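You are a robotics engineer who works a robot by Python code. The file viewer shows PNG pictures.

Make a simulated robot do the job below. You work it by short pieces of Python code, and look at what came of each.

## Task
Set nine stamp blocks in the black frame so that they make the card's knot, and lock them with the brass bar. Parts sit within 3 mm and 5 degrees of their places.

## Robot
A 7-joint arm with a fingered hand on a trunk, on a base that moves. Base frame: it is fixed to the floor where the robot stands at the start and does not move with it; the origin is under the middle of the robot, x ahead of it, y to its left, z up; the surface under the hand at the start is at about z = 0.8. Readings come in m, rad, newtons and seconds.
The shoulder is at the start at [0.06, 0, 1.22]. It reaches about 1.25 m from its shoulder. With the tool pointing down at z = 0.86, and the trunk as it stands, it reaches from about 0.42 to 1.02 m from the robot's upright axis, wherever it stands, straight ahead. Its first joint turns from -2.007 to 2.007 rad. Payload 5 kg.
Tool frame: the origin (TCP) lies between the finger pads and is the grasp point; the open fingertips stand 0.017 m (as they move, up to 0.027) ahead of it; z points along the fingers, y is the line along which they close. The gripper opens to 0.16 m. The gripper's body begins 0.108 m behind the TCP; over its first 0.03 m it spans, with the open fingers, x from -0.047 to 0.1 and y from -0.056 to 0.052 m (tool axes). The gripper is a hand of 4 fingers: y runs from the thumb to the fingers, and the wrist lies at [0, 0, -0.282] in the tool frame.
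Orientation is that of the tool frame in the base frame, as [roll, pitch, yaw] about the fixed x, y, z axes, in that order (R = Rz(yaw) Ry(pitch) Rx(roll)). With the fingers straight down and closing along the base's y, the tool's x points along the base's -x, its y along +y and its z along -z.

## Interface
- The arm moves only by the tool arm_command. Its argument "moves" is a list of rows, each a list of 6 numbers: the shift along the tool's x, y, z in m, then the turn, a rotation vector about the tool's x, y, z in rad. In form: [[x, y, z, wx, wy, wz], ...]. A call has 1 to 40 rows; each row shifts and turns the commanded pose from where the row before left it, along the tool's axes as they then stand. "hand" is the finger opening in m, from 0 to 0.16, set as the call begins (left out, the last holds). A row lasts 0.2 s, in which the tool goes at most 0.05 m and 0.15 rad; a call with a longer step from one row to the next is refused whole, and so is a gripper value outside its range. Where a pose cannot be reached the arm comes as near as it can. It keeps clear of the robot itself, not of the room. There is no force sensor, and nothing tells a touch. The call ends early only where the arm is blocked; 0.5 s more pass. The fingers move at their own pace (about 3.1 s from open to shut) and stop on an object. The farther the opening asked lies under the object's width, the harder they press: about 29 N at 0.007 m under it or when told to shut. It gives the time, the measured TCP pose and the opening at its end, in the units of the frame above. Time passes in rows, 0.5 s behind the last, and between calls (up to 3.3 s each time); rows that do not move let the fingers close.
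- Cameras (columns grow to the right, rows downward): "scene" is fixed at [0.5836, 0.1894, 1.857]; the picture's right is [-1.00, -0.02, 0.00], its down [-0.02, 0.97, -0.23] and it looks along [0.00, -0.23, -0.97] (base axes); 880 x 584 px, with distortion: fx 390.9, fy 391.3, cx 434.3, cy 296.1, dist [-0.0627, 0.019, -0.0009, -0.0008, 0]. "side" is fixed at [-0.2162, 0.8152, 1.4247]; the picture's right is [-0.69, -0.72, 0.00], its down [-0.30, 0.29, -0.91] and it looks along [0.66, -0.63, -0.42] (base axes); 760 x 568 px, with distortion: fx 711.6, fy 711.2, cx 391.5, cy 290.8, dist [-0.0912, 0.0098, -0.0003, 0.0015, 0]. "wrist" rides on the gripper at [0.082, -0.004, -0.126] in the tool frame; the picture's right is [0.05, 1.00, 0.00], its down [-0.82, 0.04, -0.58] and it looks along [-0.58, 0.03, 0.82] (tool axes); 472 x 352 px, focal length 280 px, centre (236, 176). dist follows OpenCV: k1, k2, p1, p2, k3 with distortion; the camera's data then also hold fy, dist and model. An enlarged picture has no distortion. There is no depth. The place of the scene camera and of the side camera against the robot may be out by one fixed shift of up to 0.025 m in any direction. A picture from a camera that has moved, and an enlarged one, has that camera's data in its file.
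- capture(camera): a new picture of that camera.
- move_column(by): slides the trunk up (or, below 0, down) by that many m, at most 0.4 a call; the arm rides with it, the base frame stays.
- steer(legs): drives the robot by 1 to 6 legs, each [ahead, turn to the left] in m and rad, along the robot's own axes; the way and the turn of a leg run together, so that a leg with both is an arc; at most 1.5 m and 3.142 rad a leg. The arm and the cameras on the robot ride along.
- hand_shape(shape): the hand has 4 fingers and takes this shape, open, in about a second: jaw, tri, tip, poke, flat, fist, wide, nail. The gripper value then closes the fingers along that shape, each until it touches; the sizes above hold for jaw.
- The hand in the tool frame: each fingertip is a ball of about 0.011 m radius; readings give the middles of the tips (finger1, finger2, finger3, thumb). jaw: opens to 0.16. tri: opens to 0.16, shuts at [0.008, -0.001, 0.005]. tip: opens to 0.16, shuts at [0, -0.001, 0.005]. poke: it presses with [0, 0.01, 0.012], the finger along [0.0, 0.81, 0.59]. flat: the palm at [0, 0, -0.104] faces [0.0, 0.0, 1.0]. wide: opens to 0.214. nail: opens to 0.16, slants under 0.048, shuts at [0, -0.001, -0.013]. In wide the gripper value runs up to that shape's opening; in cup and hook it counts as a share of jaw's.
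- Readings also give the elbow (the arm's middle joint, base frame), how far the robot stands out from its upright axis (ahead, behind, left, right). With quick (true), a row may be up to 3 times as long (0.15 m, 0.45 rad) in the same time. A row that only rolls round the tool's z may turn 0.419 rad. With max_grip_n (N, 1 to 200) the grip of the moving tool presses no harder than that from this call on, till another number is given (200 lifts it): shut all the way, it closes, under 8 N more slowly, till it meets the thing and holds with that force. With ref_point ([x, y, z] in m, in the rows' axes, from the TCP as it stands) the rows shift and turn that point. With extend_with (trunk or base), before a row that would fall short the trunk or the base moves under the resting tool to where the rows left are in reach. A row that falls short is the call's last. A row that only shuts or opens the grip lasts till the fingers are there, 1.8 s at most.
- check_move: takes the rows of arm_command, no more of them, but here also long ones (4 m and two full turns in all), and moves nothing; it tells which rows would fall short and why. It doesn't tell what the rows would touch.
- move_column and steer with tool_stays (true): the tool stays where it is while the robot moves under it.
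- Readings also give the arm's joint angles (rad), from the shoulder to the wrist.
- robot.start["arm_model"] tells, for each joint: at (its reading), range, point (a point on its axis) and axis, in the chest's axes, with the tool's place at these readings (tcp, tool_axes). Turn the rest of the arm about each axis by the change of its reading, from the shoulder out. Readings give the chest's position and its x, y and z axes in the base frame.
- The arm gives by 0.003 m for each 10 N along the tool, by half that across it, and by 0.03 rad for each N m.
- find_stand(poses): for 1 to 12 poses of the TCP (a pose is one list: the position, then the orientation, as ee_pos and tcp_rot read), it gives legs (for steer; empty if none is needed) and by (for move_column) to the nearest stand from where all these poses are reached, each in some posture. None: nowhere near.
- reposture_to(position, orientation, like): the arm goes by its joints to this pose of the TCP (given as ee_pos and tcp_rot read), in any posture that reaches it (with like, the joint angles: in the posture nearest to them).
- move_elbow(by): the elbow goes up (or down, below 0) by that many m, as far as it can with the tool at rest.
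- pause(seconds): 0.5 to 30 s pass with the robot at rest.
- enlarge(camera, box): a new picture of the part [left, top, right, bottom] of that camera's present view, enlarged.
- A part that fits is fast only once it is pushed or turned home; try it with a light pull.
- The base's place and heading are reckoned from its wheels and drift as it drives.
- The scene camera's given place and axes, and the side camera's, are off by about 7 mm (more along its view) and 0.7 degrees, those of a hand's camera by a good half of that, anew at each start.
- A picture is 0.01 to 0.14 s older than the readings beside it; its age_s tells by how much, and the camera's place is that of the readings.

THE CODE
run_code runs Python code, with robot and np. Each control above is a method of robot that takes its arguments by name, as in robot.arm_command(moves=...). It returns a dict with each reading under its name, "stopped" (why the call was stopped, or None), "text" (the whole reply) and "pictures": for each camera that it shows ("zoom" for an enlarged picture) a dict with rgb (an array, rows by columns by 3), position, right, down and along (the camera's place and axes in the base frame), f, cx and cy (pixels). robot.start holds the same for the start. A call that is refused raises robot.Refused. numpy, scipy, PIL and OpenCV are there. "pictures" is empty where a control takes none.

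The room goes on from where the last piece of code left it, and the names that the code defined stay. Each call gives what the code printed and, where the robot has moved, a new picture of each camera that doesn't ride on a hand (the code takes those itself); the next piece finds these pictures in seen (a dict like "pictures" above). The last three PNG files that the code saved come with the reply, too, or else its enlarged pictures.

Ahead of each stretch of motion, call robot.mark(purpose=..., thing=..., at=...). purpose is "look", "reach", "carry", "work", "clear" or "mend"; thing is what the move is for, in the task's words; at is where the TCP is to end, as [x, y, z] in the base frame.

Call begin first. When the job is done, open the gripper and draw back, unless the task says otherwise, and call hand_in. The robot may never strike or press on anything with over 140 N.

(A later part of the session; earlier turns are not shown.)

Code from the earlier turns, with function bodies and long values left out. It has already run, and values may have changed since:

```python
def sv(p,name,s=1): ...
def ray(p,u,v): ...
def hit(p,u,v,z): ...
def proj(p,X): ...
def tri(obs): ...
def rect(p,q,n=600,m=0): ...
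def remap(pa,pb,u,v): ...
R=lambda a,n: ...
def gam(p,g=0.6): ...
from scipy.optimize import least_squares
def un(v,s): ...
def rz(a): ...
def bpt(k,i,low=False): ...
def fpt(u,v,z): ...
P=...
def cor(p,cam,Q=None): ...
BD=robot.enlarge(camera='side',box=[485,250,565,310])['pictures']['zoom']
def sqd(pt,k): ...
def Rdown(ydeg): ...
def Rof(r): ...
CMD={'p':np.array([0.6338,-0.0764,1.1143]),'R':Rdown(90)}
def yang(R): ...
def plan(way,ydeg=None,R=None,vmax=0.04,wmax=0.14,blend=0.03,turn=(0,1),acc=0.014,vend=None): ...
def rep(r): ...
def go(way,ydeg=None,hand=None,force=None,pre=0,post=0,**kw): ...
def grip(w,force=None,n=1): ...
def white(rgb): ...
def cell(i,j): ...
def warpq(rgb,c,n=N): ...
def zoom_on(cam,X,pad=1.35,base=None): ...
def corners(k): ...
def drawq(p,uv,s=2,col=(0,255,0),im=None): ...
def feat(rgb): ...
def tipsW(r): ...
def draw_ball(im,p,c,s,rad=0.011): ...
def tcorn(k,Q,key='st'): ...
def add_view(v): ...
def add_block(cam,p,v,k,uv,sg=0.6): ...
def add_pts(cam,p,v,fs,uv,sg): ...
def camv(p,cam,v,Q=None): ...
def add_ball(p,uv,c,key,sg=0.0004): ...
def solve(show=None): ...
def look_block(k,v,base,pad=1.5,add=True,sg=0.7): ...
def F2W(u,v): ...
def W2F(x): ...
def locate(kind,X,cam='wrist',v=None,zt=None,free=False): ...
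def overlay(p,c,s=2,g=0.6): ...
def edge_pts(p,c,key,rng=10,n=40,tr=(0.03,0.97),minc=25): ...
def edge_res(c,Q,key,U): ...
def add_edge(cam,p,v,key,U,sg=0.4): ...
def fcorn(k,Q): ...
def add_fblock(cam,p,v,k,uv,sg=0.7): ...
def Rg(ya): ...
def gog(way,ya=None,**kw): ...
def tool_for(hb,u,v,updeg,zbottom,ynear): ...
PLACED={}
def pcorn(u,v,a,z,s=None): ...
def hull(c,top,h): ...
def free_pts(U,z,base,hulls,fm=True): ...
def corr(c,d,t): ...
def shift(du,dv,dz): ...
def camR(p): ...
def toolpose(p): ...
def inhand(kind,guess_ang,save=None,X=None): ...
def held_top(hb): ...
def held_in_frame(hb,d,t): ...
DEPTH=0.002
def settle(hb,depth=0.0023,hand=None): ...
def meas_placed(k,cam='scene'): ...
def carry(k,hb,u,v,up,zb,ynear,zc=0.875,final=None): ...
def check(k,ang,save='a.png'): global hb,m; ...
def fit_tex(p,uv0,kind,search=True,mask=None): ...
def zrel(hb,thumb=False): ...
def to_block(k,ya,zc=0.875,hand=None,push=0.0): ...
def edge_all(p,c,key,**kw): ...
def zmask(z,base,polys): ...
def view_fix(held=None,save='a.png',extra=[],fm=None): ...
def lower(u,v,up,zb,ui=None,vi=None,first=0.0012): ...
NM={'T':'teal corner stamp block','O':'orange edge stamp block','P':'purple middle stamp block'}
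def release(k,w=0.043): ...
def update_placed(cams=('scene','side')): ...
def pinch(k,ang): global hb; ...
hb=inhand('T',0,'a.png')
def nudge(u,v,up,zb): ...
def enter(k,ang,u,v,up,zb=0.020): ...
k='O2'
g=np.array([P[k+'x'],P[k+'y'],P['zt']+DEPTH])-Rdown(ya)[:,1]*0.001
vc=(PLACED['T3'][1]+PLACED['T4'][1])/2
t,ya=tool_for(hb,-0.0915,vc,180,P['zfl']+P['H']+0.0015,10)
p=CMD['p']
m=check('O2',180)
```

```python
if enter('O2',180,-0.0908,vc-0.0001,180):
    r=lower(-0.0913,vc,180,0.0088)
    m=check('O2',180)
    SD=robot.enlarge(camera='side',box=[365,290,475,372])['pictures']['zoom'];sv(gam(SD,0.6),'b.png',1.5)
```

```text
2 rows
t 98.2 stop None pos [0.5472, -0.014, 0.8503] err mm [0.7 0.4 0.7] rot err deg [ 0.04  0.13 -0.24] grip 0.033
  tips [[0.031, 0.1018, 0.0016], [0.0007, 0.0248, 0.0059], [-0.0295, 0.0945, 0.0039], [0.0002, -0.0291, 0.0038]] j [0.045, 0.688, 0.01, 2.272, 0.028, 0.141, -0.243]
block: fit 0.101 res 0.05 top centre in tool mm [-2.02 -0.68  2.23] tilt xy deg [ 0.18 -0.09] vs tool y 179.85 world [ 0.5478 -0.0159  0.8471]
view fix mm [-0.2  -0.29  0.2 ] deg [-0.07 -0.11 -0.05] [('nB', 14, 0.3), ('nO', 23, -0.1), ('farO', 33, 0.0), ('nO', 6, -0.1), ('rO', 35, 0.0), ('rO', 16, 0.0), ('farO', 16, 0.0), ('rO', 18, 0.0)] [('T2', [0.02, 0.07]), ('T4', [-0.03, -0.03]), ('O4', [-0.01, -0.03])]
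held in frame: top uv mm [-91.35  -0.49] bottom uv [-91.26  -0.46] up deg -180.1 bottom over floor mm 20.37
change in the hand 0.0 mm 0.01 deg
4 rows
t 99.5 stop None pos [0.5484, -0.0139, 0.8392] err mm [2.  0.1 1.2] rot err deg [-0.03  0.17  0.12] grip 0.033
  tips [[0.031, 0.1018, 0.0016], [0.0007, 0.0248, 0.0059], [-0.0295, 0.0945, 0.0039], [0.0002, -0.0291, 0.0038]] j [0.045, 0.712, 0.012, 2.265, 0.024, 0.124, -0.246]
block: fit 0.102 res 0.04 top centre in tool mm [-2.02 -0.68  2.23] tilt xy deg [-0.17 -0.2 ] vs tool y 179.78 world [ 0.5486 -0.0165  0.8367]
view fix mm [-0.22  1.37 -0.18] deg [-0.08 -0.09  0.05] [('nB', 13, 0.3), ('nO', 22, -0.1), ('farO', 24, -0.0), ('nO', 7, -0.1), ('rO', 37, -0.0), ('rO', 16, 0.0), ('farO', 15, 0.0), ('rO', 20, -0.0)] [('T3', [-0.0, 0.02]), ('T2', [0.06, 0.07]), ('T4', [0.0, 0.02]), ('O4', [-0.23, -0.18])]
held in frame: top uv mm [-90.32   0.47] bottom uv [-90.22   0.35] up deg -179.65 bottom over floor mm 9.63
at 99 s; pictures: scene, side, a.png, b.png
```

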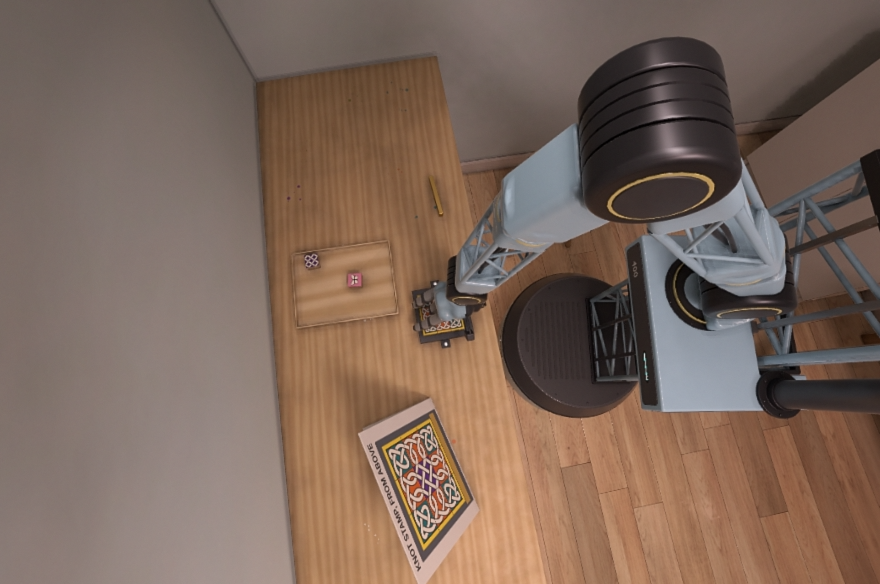

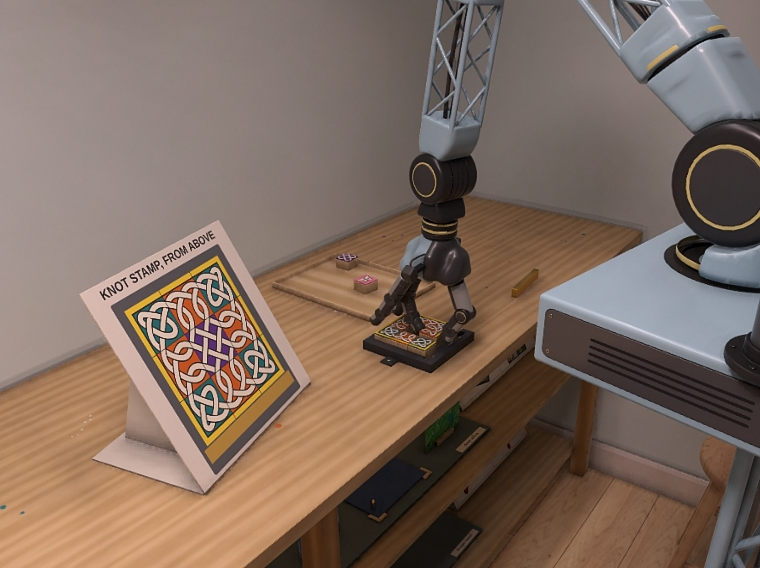

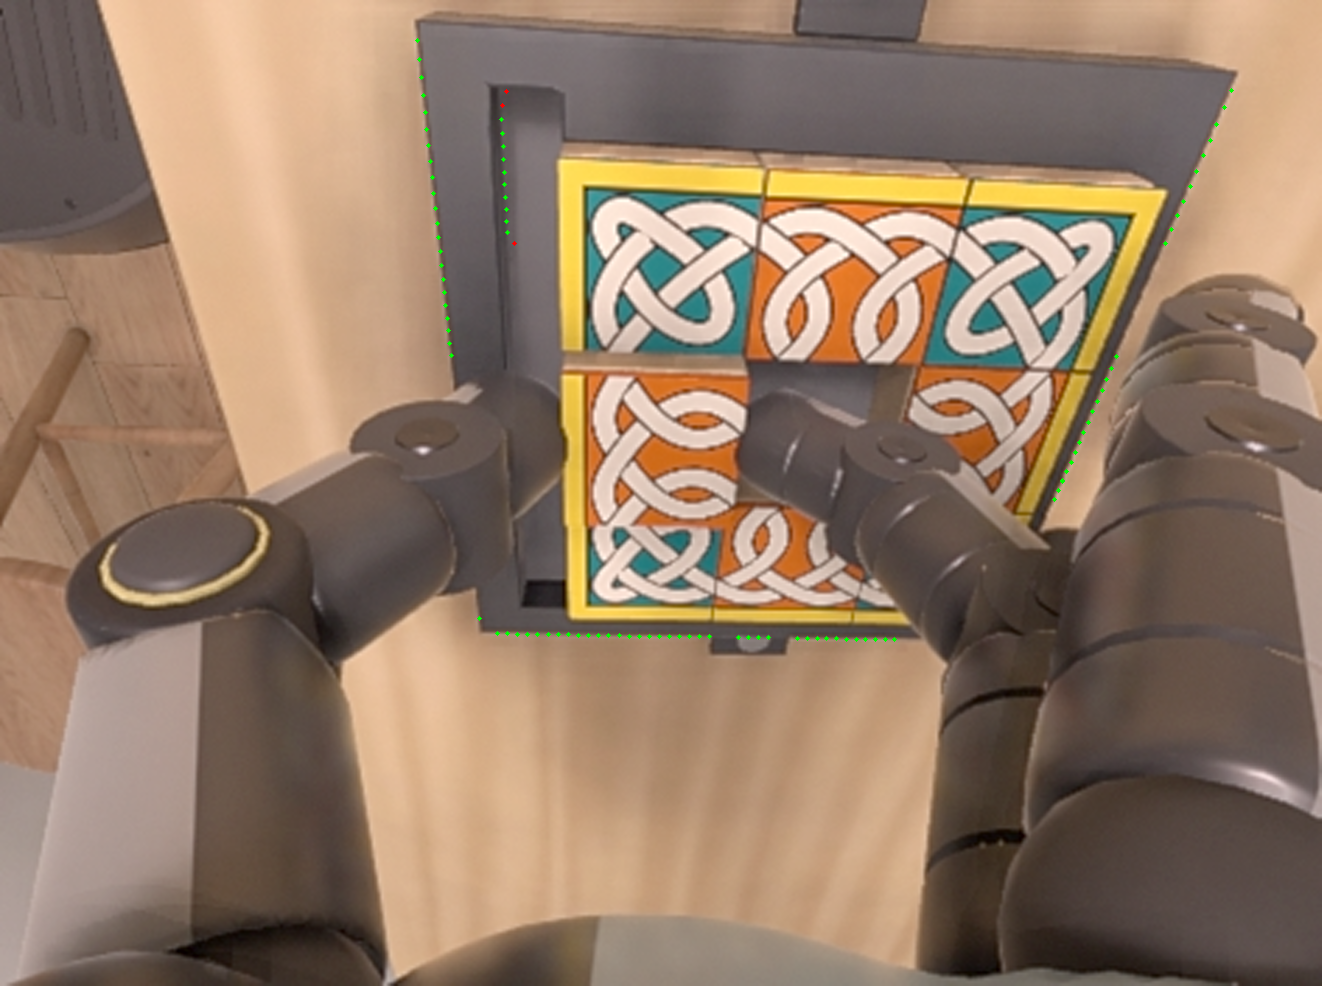

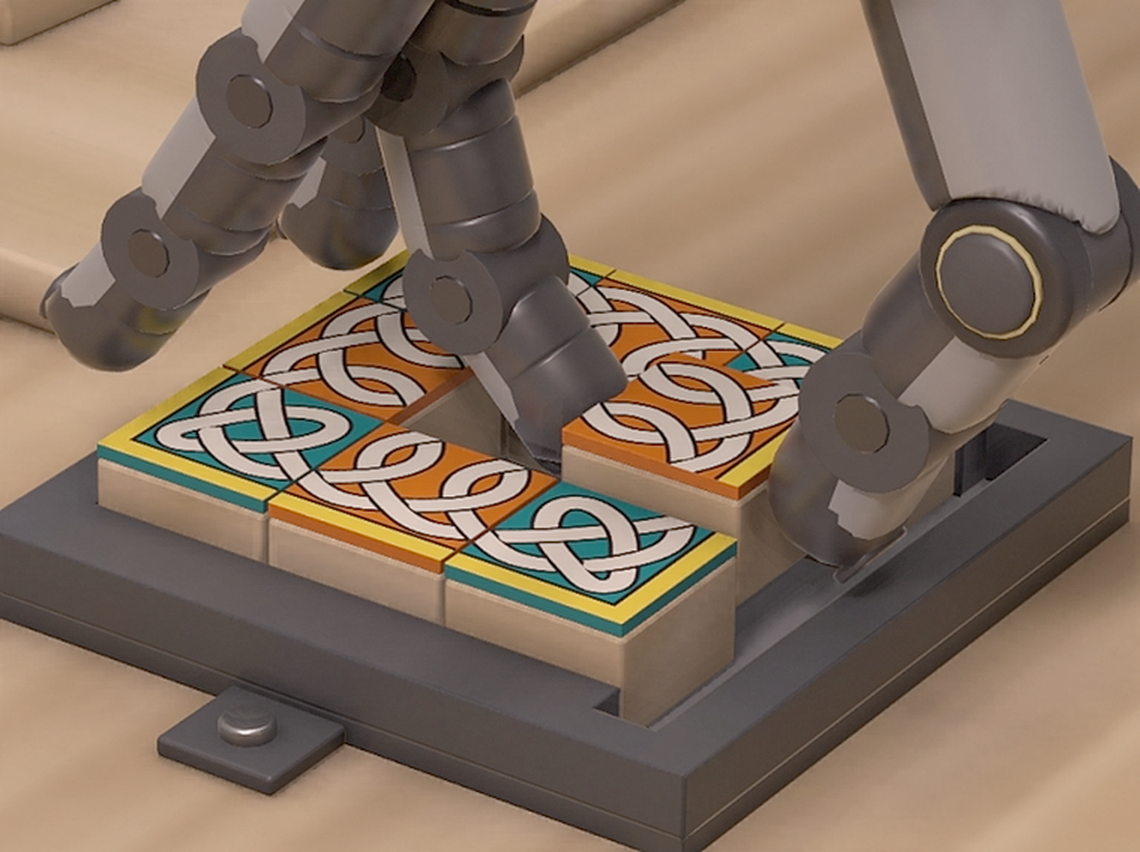

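```python
r=nudge(-0.0916,0.0,180,0.0085);m=check('O2',180,None)
if -0.0921<m[0][0]<-0.0908:
    r=release('O2',0.042)
    update_placed(('side',))
    SD=robot.enlarge(camera='side',box=[365,290,475,372])['pictures']['zoom'];sv(gam(SD,0.6),'b.png',1.5)
```

```text
1 rows
t 100.0 stop None pos [0.546, -0.0144, 0.8383] err mm [0.8 0.2 1.4] rot err deg [0.1  0.08 0.12] grip 0.033
  tips [[0.031, 0.1018, 0.0016], [0.0007, 0.0248, 0.0059], [-0.0305, 0.0956, 0.005], [0.0002, -0.0291, 0.0038]] j [0.044, 0.714, 0.01, 2.269, 0.028, 0.117, -0.241]
block: fit 0.101 res 0.04 top centre in tool mm [-2.08 -0.66  2.2 ] tilt xy deg [-0.11 -0.18] vs tool y 179.9 world [ 0.5469 -0.0162  0.8347]
view fix mm [0.16 0.93 0.28] deg [ 0.02 -0.05  0.04] [('nB', 9, 0.3), ('nO', 21, -0.1), ('farO', 21, -0.0), ('nO', 9, -0.0), ('rO', 37, 0.0), ('nO', 4, -0.0), ('rO', 15, -0.0), ('farO', 13, -0.0), ('rO', 21, 0.0)] [('O1', [0.05, -0.03]), ('T3', [-0.03, 0.01]), ('T2', [0.03, 0.08]), ('T4', [0.09, 0.03]), ('O4', [-0.27, -0.17])]
held in frame: top uv mm [-91.72   0.51] bottom uv [-91.63   0.45] up deg -180.01 bottom over floor mm 8.08
t 101.5 stop None pos [0.5459, -0.0143, 0.8383] err mm [0.7 0.3 1.4] rot err deg [ 0.1   0.08 -0.05] grip 0.0429
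  tips [[0.0304, 0.1143, -0.0074], [0.0002, 0.0311, 0.0055], [-0.0307, 0.1214, -0.0109], [-0.0002, -0.0337, 0.0045]] j [0.044, 0.714, 0.01, 2.269, 0.028, 0.119, -0.241]
O1 [('side', 0.12, -53.98, -36.74, np.float64(-90.0))]
T1 [('side', 'hidden')]
T3 [('side', 'hidden')]
T2 [('side', 0.14, -17.84, 36.58, np.float64(0.0))]
T4 [('side', 0.06, -91.12, 36.6, np.float64(90.0))]
O4 [('side', 0.06, -54.38, 36.56, np.float64(90.4))]
O3 [('side', 0.18, -17.93, 0.18, np.float64(-0.3))]
O2 [('side', 0.16, -91.6, -0.5, np.float64(-180.0))]
at 102 s; pictures: scene, side, b.png
```

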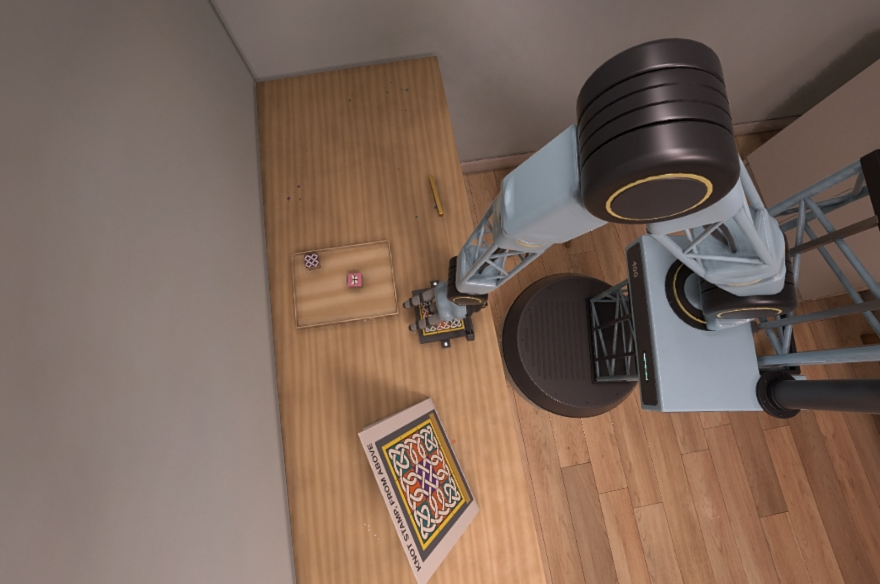

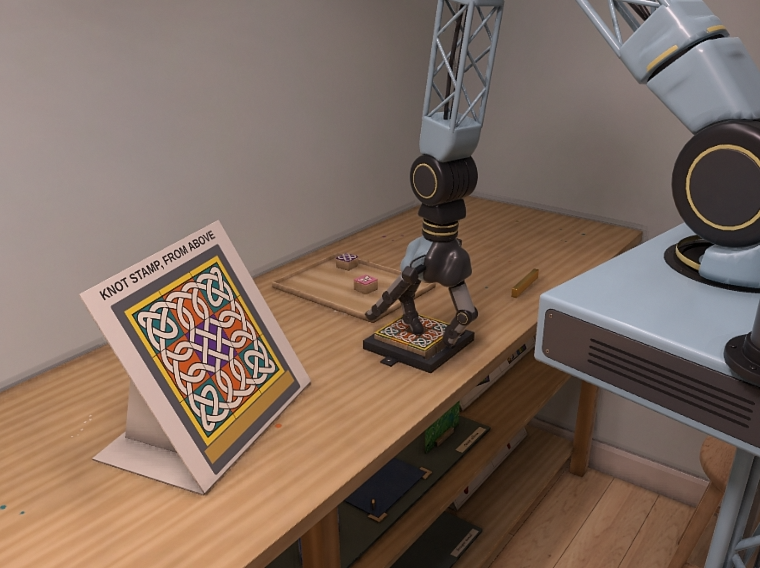

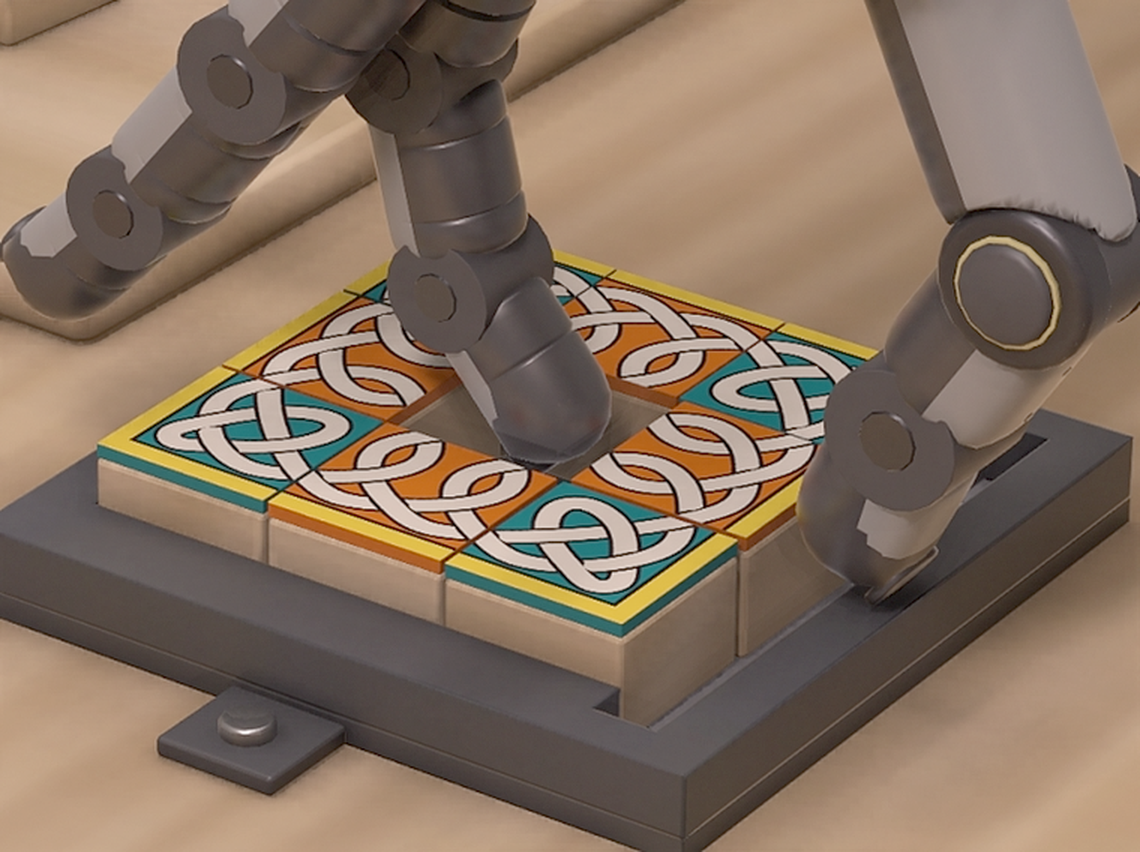

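```python
DEPTH=0.0024
r=to_block('P',np.degrees(P['Pa']),push=0.006,zc=0.878)
update_placed()
r=pinch('P',0)
uc=(PLACED['O3'][0]+PLACED['O2'][0])/2;vc=(PLACED['O1'][1]+PLACED['O4'][1])/2
r=carry('P',hb,uc,vc,-90,P['zfl']+P['H']+0.0022,-80,zc=0.88,final=0.849)
m=check('P',0);print(uc,vc)
```

```text
21 rows
t 106.0 stop None pos [0.9404, -0.1461, 0.8288] err mm [ 1.  -1.   0.6] rot err deg [0.23 0.05 0.12] grip 0.0431
  tips [[0.0303, 0.1228, -0.0127], [0.0002, 0.0311, 0.0055], [-0.0306, 0.1228, -0.0134], [-0.0002, -0.0337, 0.0045]] j [-0.028, 1.274, -0.415, 0.946, 0.438, 0.977, 1.007]
O1 [('scene', 0.1, -53.92, -36.8, np.float64(-90.0)), ('side', 0.07, -53.97, -36.72, np.float64(-90.0))]
T1 [('scene', 0.1, -17.97, -36.8, np.float64(-90.0)), ('side', 0.06, -18.0, -36.68, np.float64(-90.1))]
T3 [('scene', 0.11, -90.24, -36.8, np.float64(-180.2)), ('side', 0.13, -90.17, -36.73, np.float64(-180.1))]
T2 [('scene', 0.1, -17.77, 36.43, np.float64(-0.0)), ('side', 0.13, -17.84, 36.58, np.float64(0.0))]
T4 [('scene', 0.1, -91.15, 36.58, np.float64(90.0)), ('side', 0.04, -91.12, 36.6, np.float64(90.0))]
O4 [('scene', 0.1, -54.32, 36.37, np.float64(90.4)), ('side', 0.06, -54.38, 36.56, np.float64(90.4))]
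O3 [('scene', 0.1, -17.94, -0.05, np.float64(-0.2)), ('side', 0.14, -18.01, 0.18, np.float64(-0.3))]
O2 [('scene', 0.1, -91.73, -0.62, np.float64(-179.9)), ('side', 0.13, -91.68, -0.48, np.float64(-179.9))]
block: fit 0.102 res 0.01 top centre in tool mm [-2.18  3.07  2.93] tilt xy deg [ 0.02 -0.1 ] vs tool y 0.3 world [ 0.9393 -0.1474  0.8249]
t 107.3 stop None pos [0.9405, -0.1459, 0.8286] err mm [ 1.1 -0.8  0.4] rot err deg [ 0.24 -0.01  0.18] grip 0.0339
  tips [[0.03, 0.1098, -0.0028], [0.0, 0.025, 0.0064], [-0.0309, 0.1105, -0.0028], [-0.0003, -0.0289, 0.0043]] j [-0.028, 1.276, -0.415, 0.946, 0.438, 0.977, 1.007]
block: fit 0.115 res 0.19 top centre in tool mm [-2.08 -0.84  1.85] tilt xy deg [-0.45 -0.43] vs tool y -0.08 world [ 0.9387 -0.1433  0.8256]
17 rows
t 111.2 stop None pos [0.587, -0.012, 0.8562] err mm [ 1.3 -2.1  1.5] rot err deg [0.1  0.08 0.17] grip 0.0339
  tips [[0.0301, 0.0991, 0.0032], [0.0, 0.025, 0.0064], [-0.0287, 0.0997, 0.0031], [-0.0003, -0.0289, 0.0043]] j [-0.267, 0.737, -0.309, 2.159, 0.569, 0.309, 0.881]
block: fit 0.136 res 0.16 top centre in tool mm [-2.02 -0.75  2.01] tilt xy deg [-0.51 -0.15] vs tool y -0.09 world [ 0.5852 -0.0081  0.8529]
view fix mm [-0.24 -1.31  0.02] deg [-0.05  0.17  0.  ] [('lO', 17, 0.1), ('rO', 15, -0.1), ('nO', 42, 0.0), ('rO', 7, -6.5), ('nO', 19, 0.0), ('nO', 22, -0.0), ('rO', 3, -7.0)] [('T1', [0.09, 0.03]), ('T2', [-0.01, -0.07]), ('O3', [-0.11, 0.04])]
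held in frame: top uv mm [-53.39  -0.35] bottom uv [-53.43  -0.58] up deg -89.91 bottom over floor mm 26.08
-0.054839055993385635 -0.00014893331039202498
at 111 s; pictures: scene, side, a.png
```

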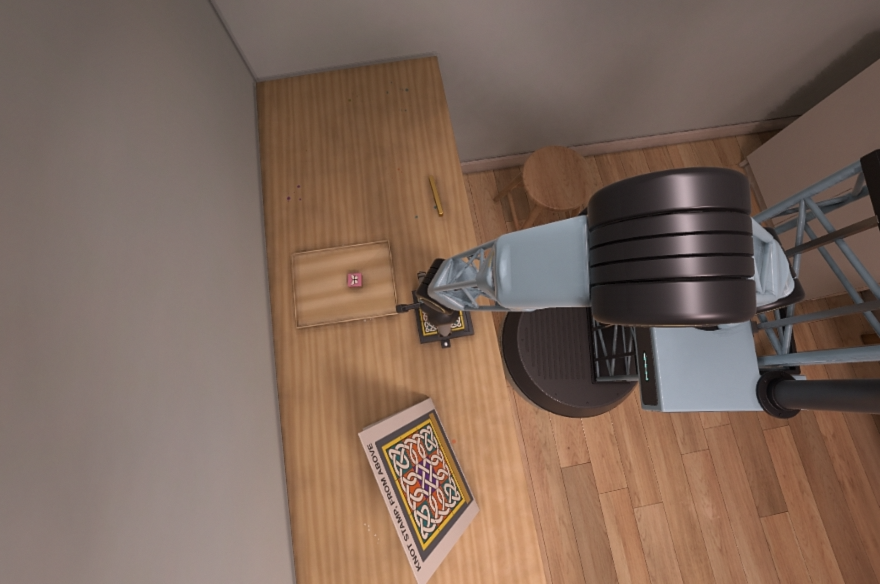

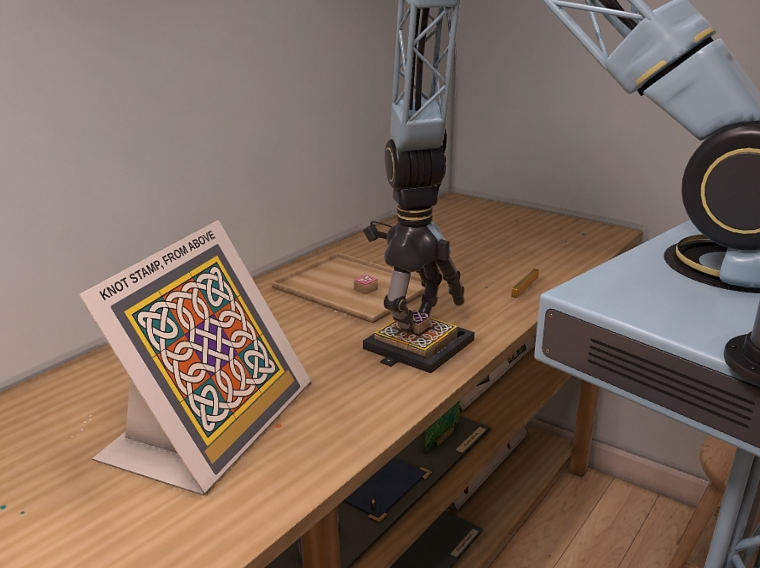

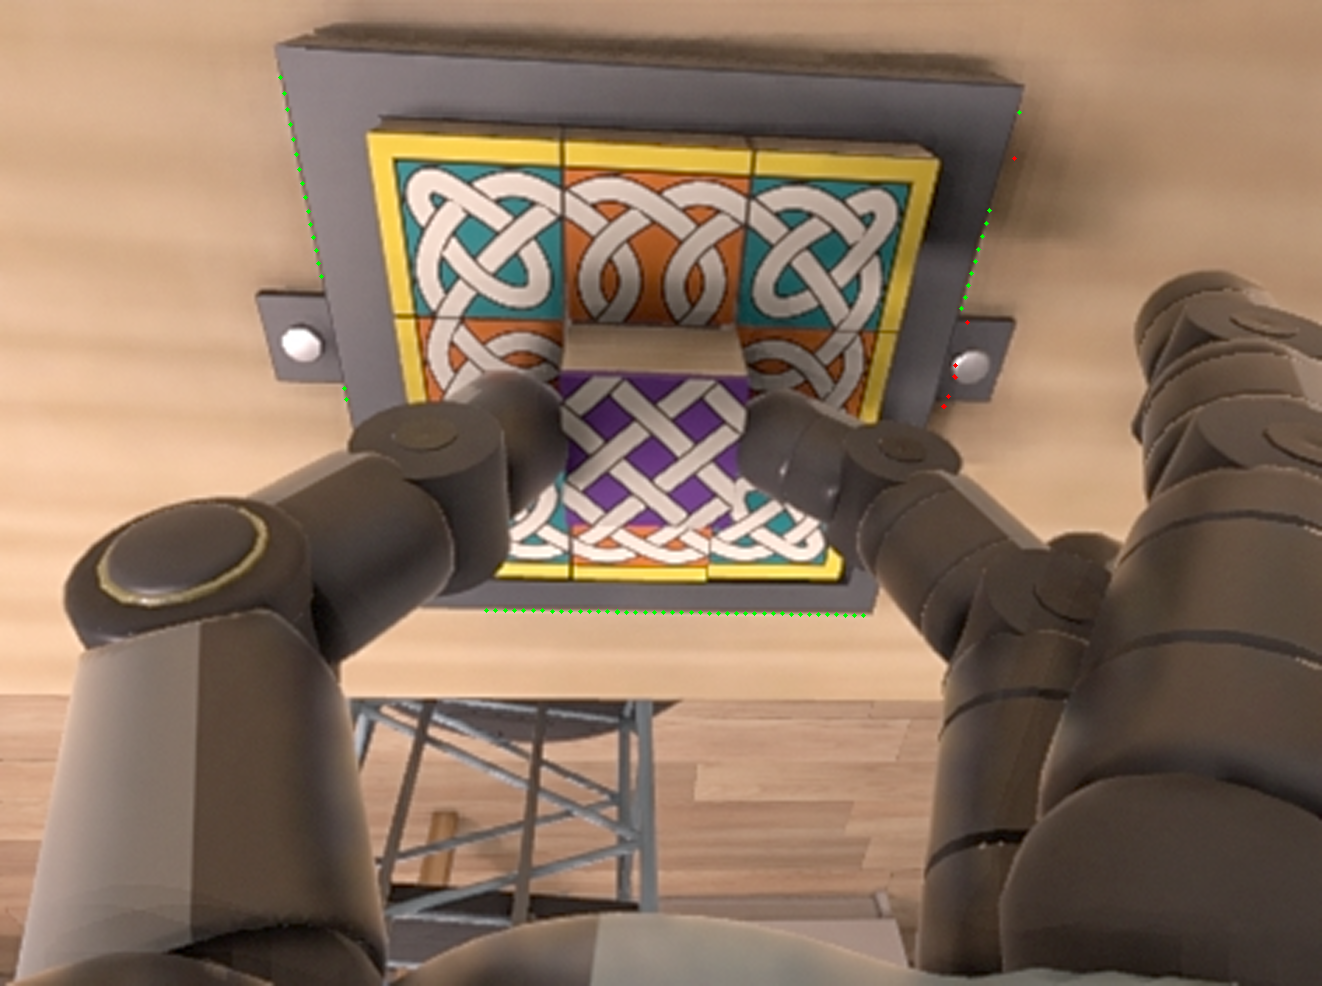

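```python
r=nudge(uc,vc,-90,0.0249);m=check('P',0,None)
if abs(m[0][0]-uc)<0.0007 and abs(m[0][1]-vc)<0.0006:
    ok=enter('P',0,uc,vc,-90,0.0205)
    SD=robot.enlarge(camera='side',box=[365,290,475,372])['pictures']['zoom'];sv(gam(SD,0.6),'b.png',1.5)
    z=robot.enlarge(camera='wrist',box=[160,85,310,200])['pictures']['zoom'];sv(gam(z,0.6),'a.png',2.4)
```

```text
1 rows
t 111.7 stop None pos [0.5846, -0.0095, 0.854] err mm [0.4 0.3 0.5] rot err deg [0.1  0.08 0.25] grip 0.0339
  tips [[0.0301, 0.0991, 0.0032], [0.0, 0.025, 0.0064], [-0.0287, 0.0997, 0.0031], [-0.0003, -0.0289, 0.0043]] j [-0.264, 0.738, -0.304, 2.161, 0.571, 0.305, 0.878]
block: fit 0.135 res 0.16 top centre in tool mm [-2.03 -0.75  2.02] tilt xy deg [-0.49 -0.2 ] vs tool y -0.08 world [ 0.5844 -0.0088  0.8513]
view fix mm [-0.67 -0.24  0.29] deg [-0.07  0.23 -0.01] [('lO', 17, 0.1), ('rO', 14, -0.0), ('nO', 42, 0.0), ('rO', 4, -3.2), ('nO', 19, 0.1), ('nO', 22, -0.0)] [('T1', [0.09, 0.03]), ('T2', [-0.01, -0.07]), ('O3', [-0.11, 0.04])]
held in frame: top uv mm [-54.52   0.26] bottom uv [-54.57   0.03] up deg -89.9 bottom over floor mm 24.66
2 rows
t 112.5 stop None pos [0.586, -0.0093, 0.8502] err mm [2.  0.8 0.9] rot err deg [0.23 0.04 0.18] grip 0.0339
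  tips [[0.0301, 0.0991, 0.0032], [0.0, 0.025, 0.0064], [-0.0287, 0.0997, 0.0031], [-0.0003, -0.0289, 0.0043]] j [-0.258, 0.747, -0.297, 2.159, 0.574, 0.298, 0.876]
block: fit 0.136 res 0.17 top centre in tool mm [-2.02 -0.75  2.01] tilt xy deg [-0.46 -0.07] vs tool y -0.09 world [ 0.5831 -0.0105  0.8477]
view fix mm [ 0.57  1.7  -0.53] deg [-0.09  0.12 -0.03] [('lO', 17, 0.1), ('rO', 12, -0.0), ('nO', 43, -0.0), ('nO', 20, 0.0), ('nO', 22, -0.0)] [('T1', [0.08, 0.04]), ('T2', [-0.01, -0.08]), ('O3', [-0.1, 0.04])]
held in frame: top uv mm [-54.51   0.5 ] bottom uv [-54.57   0.28] up deg -89.89 bottom over floor mm 20.23
change in the hand 0.01 mm 0.01 deg
at 112 s; pictures: scene, side, b.png, a.png
```

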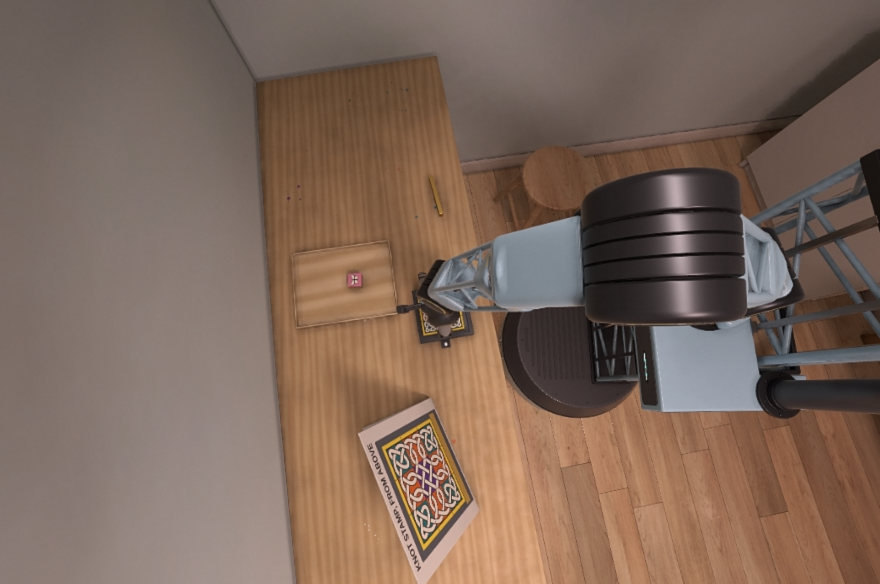

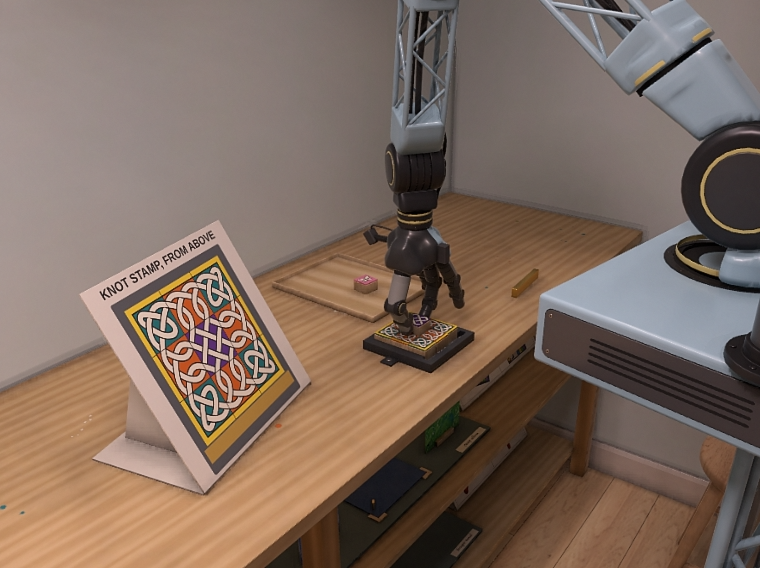

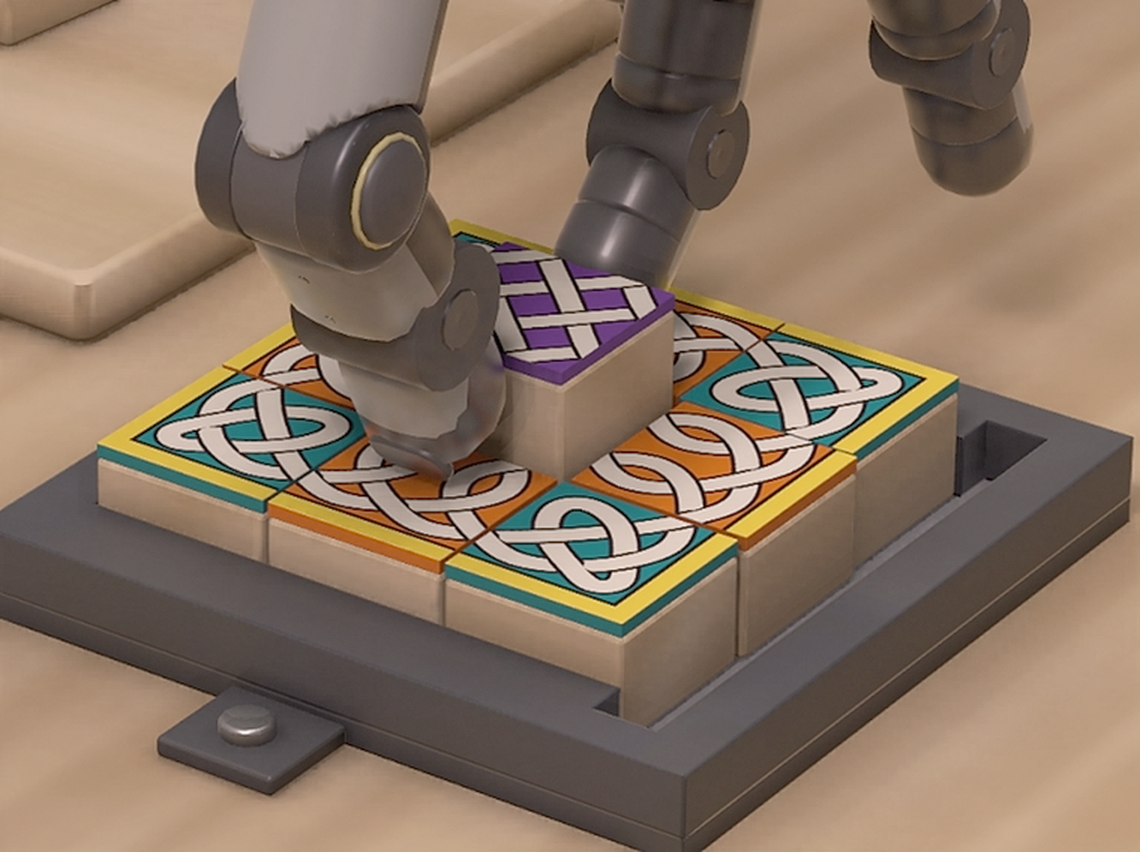

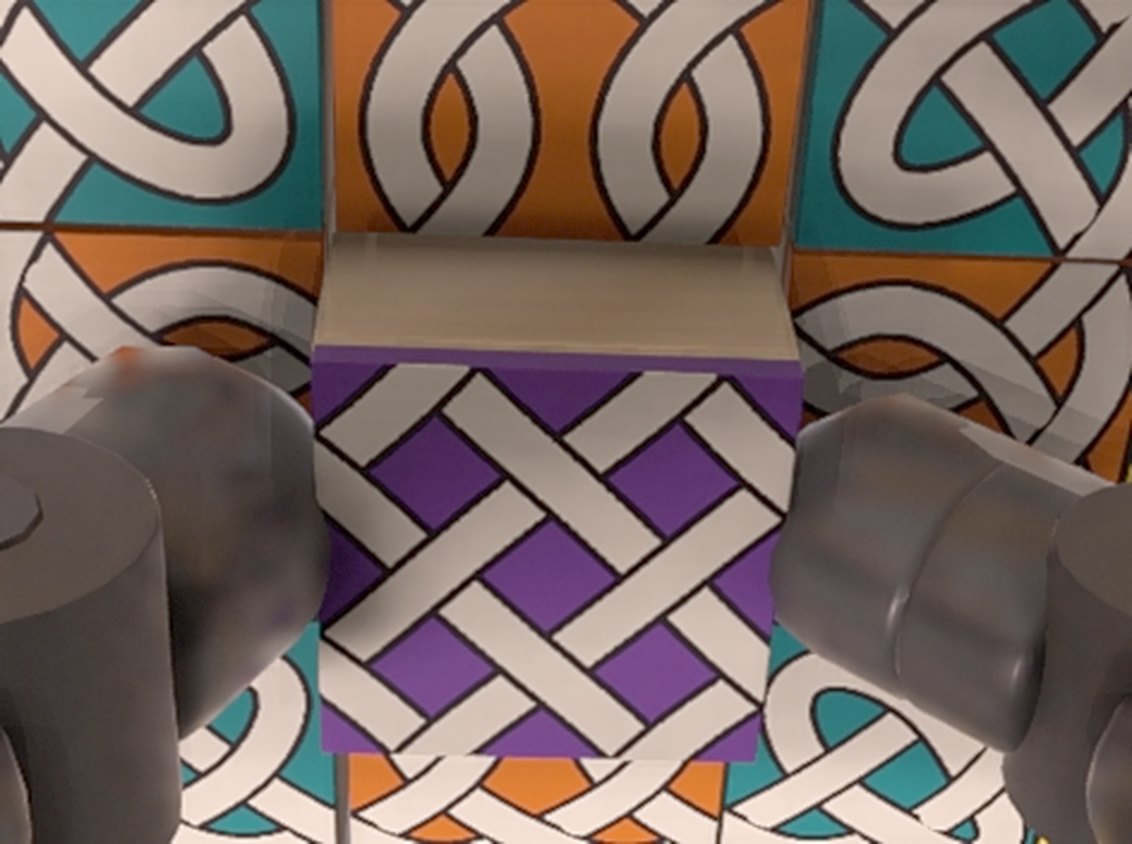

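```python
r=release('P',0.040)
SD=robot.enlarge(camera='side',box=[365,290,475,372])['pictures']['zoom'];sv(gam(SD,0.6),'b.png',1.5)
z=robot.enlarge(camera='wrist',box=[120,30,350,225])['pictures']['zoom'];sv(gam(z,0.6),'a.png',2.4)
BS=robot.enlarge(camera='scene',box=[400,168,470,222])['pictures']['zoom'];sv(gam(BS,0.7),'c.png',1.5)
```

```text
t 113.8 stop None pos [0.586, -0.0093, 0.8506] err mm [2.  0.8 1.3] rot err deg [0.23 0.04 0.18] grip 0.0396
  tips [[0.0301, 0.1137, -0.0063], [-0.0003, 0.0305, 0.0064], [-0.0294, 0.114, -0.0062], [0.0, -0.0318, 0.0035]] j [-0.258, 0.745, -0.298, 2.159, 0.574, 0.298, 0.876]
at 114 s; pictures: scene, side, b.png, a.png, c.png
```

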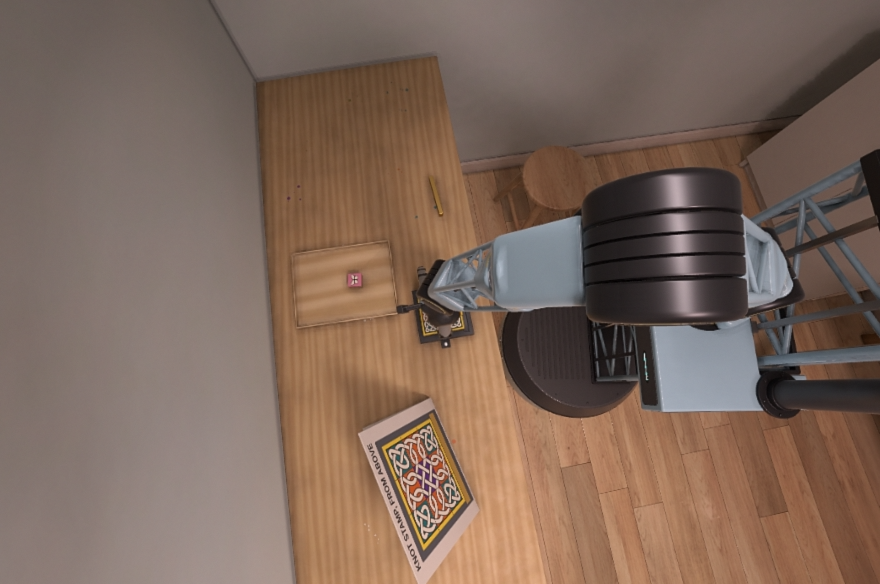

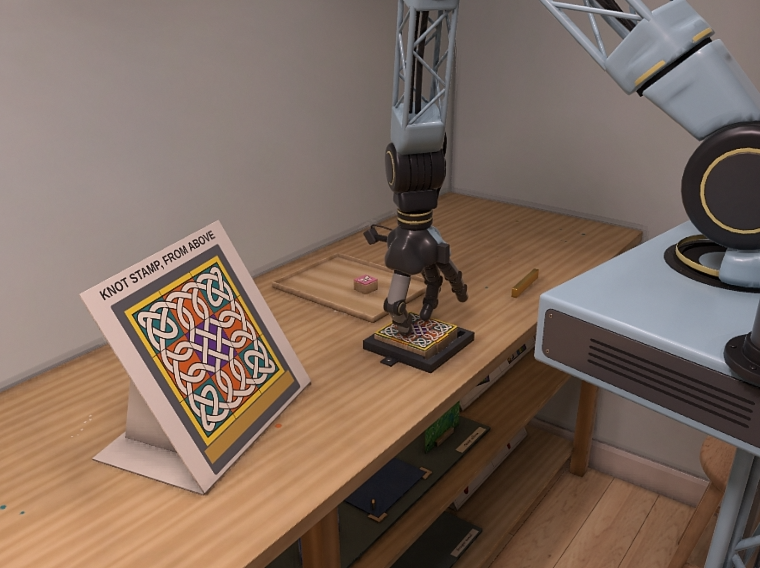

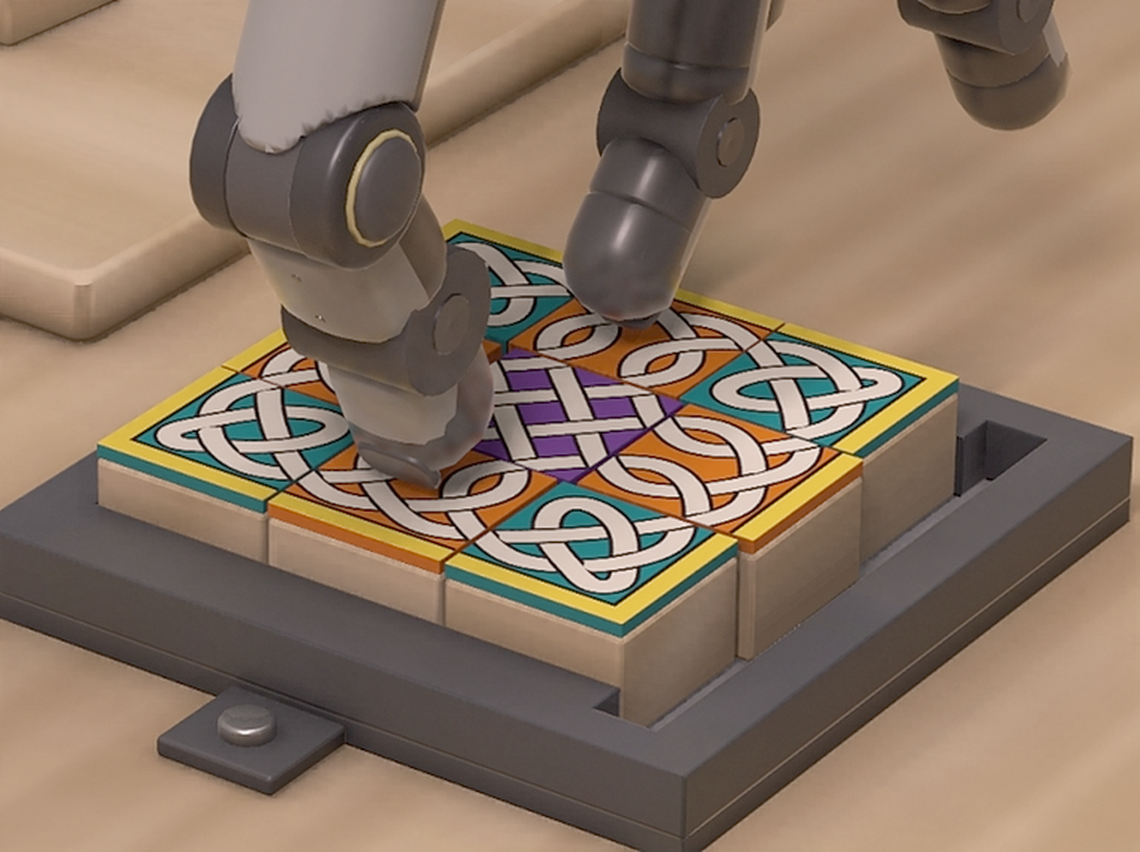

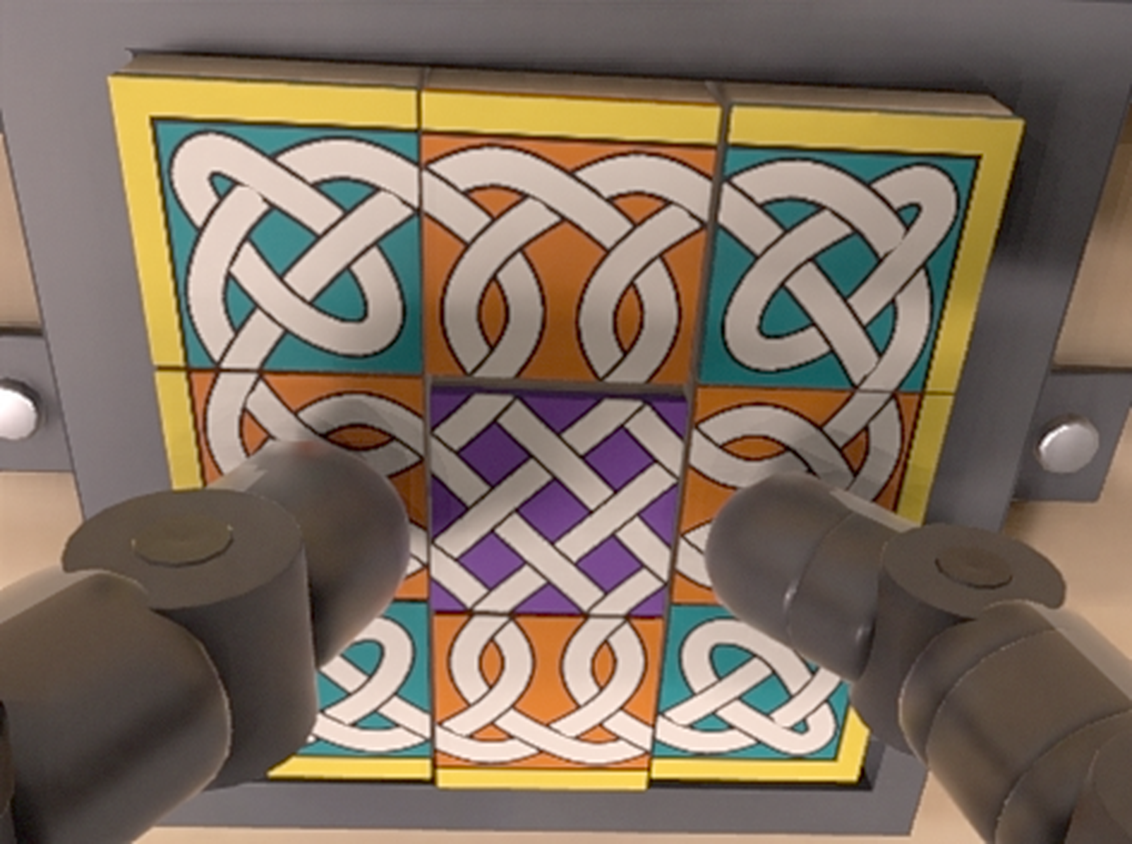

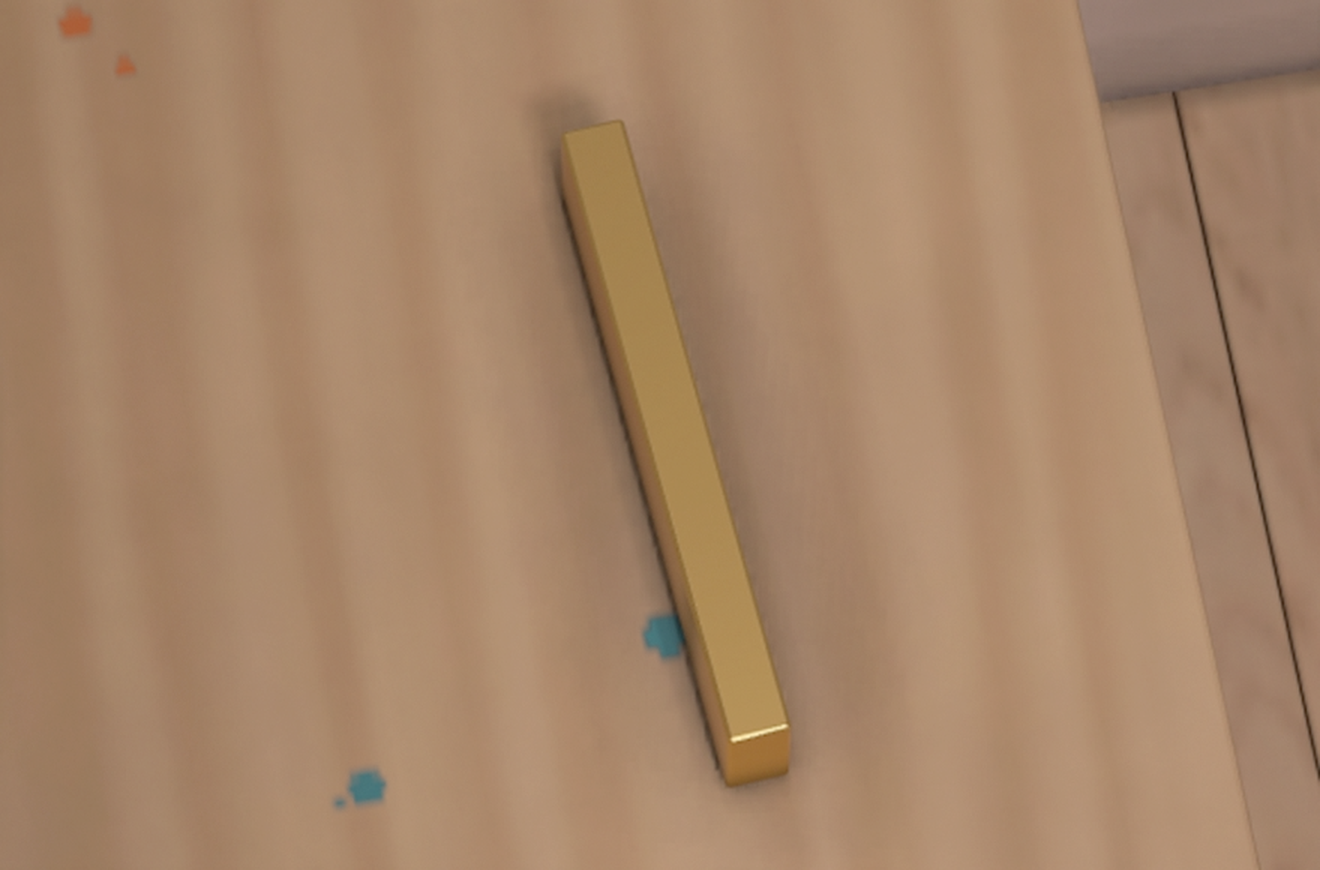

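```python
update_placed(('side',))
BC=np.array([[1,1],[1,-1],[-1,-1],[-1,1]])*0.5   # (along, left)
def barpts(x):
    xy=x[:2]+(BC*[x[3],x[4]])@rz(x[2]).T
    return np.c_[xy,np.full(4,P['z0']+x[5])],np.c_[xy,np.full(4,P['z0'])]
cS,cD=cor(BS,'scene'),cor(BD,'side')
# along = toward -y; left of that = +x
oS=un([(563,134),(624,120),(789,724),(731,740),(788,772),(728,786)],1.5)
oD=un([(743,281),(818,296),(487,594),(409,578),(807,420),(477,725),(396,708)],1.6)
def res(x):
    T,B=barpts(x);o=np.array([x[6],x[7],0])
    return np.r_[(proj(cS,np.vstack([T,B[[2,3]]]))-oS).ravel(),(proj(cD,np.vstack([T,B[[1,2,3]]])+o)-oD).ravel(),x[6:8]/0.001]
s=least_squares(res,[0.6,-0.36,-1.32,0.125,0.0115,0.02,0,0],x_scale=0.01);BAR=s.x;print(BAR,np.degrees(BAR[2]),np.round(s.fun,1))
g=np.array([BAR[0],BAR[1],P['z0']+BAR[5]+0.002]);p=CMD['p']
rows,_,_=plan([[p[0],p[1],0.885],[g[0],g[1],0.885],g+[0,0,0.02]],np.degrees(BAR[2]),R=Rdown(np.degrees(BAR[2])));print(len(rows),robot.check_move(moves=rows)['text'])
```

```text
O1 [('side', 0.24, -53.98, -36.75, np.float64(-90.0))]
T1 [('side', 'hidden')]
T3 [('side', 0.15, -90.19, -36.74, np.float64(-180.0))]
T2 [('side', 0.16, -17.8, 36.63, np.float64(-0.0))]
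T4 [('side', 0.05, -91.12, 36.6, np.float64(90.0))]
O4 [('side', 'hidden')]
O3 [('side', 'hidden')]
O2 [('side', 0.14, -93.12, -0.2, np.float64(-179.7))]
P [('side', 0.19, -56.37, 0.04, np.float64(-90.3))]
[ 0.5967 -0.3569 -1.3206  0.1238  0.0114  0.0197  0.0001 -0.0003] -75.6625548132408 [ 0.3 -0.3 -0.   0.1  1.3  0.7 -1.2 -0.5  0.  -0.1 -0.5 -0.1  0.2 -0.5 -0.1  0.1 -0.2  0.8 -0.3 -0.5 -0.5  0.1 -0.5  0.5  1.5 -0.4  0.1 -0.3]
13 every row is in reach
fingertips at the last pose, as now bent (base frame): [[0.656, -0.46, 0.847], [0.606, -0.386, 0.835], [0.598, -0.475, 0.847], [0.59, -0.326, 0.837]]
at 114 s; pictures: scene, side, 603_zoom.png, 604_zoom.png, 605_zoom.png
```

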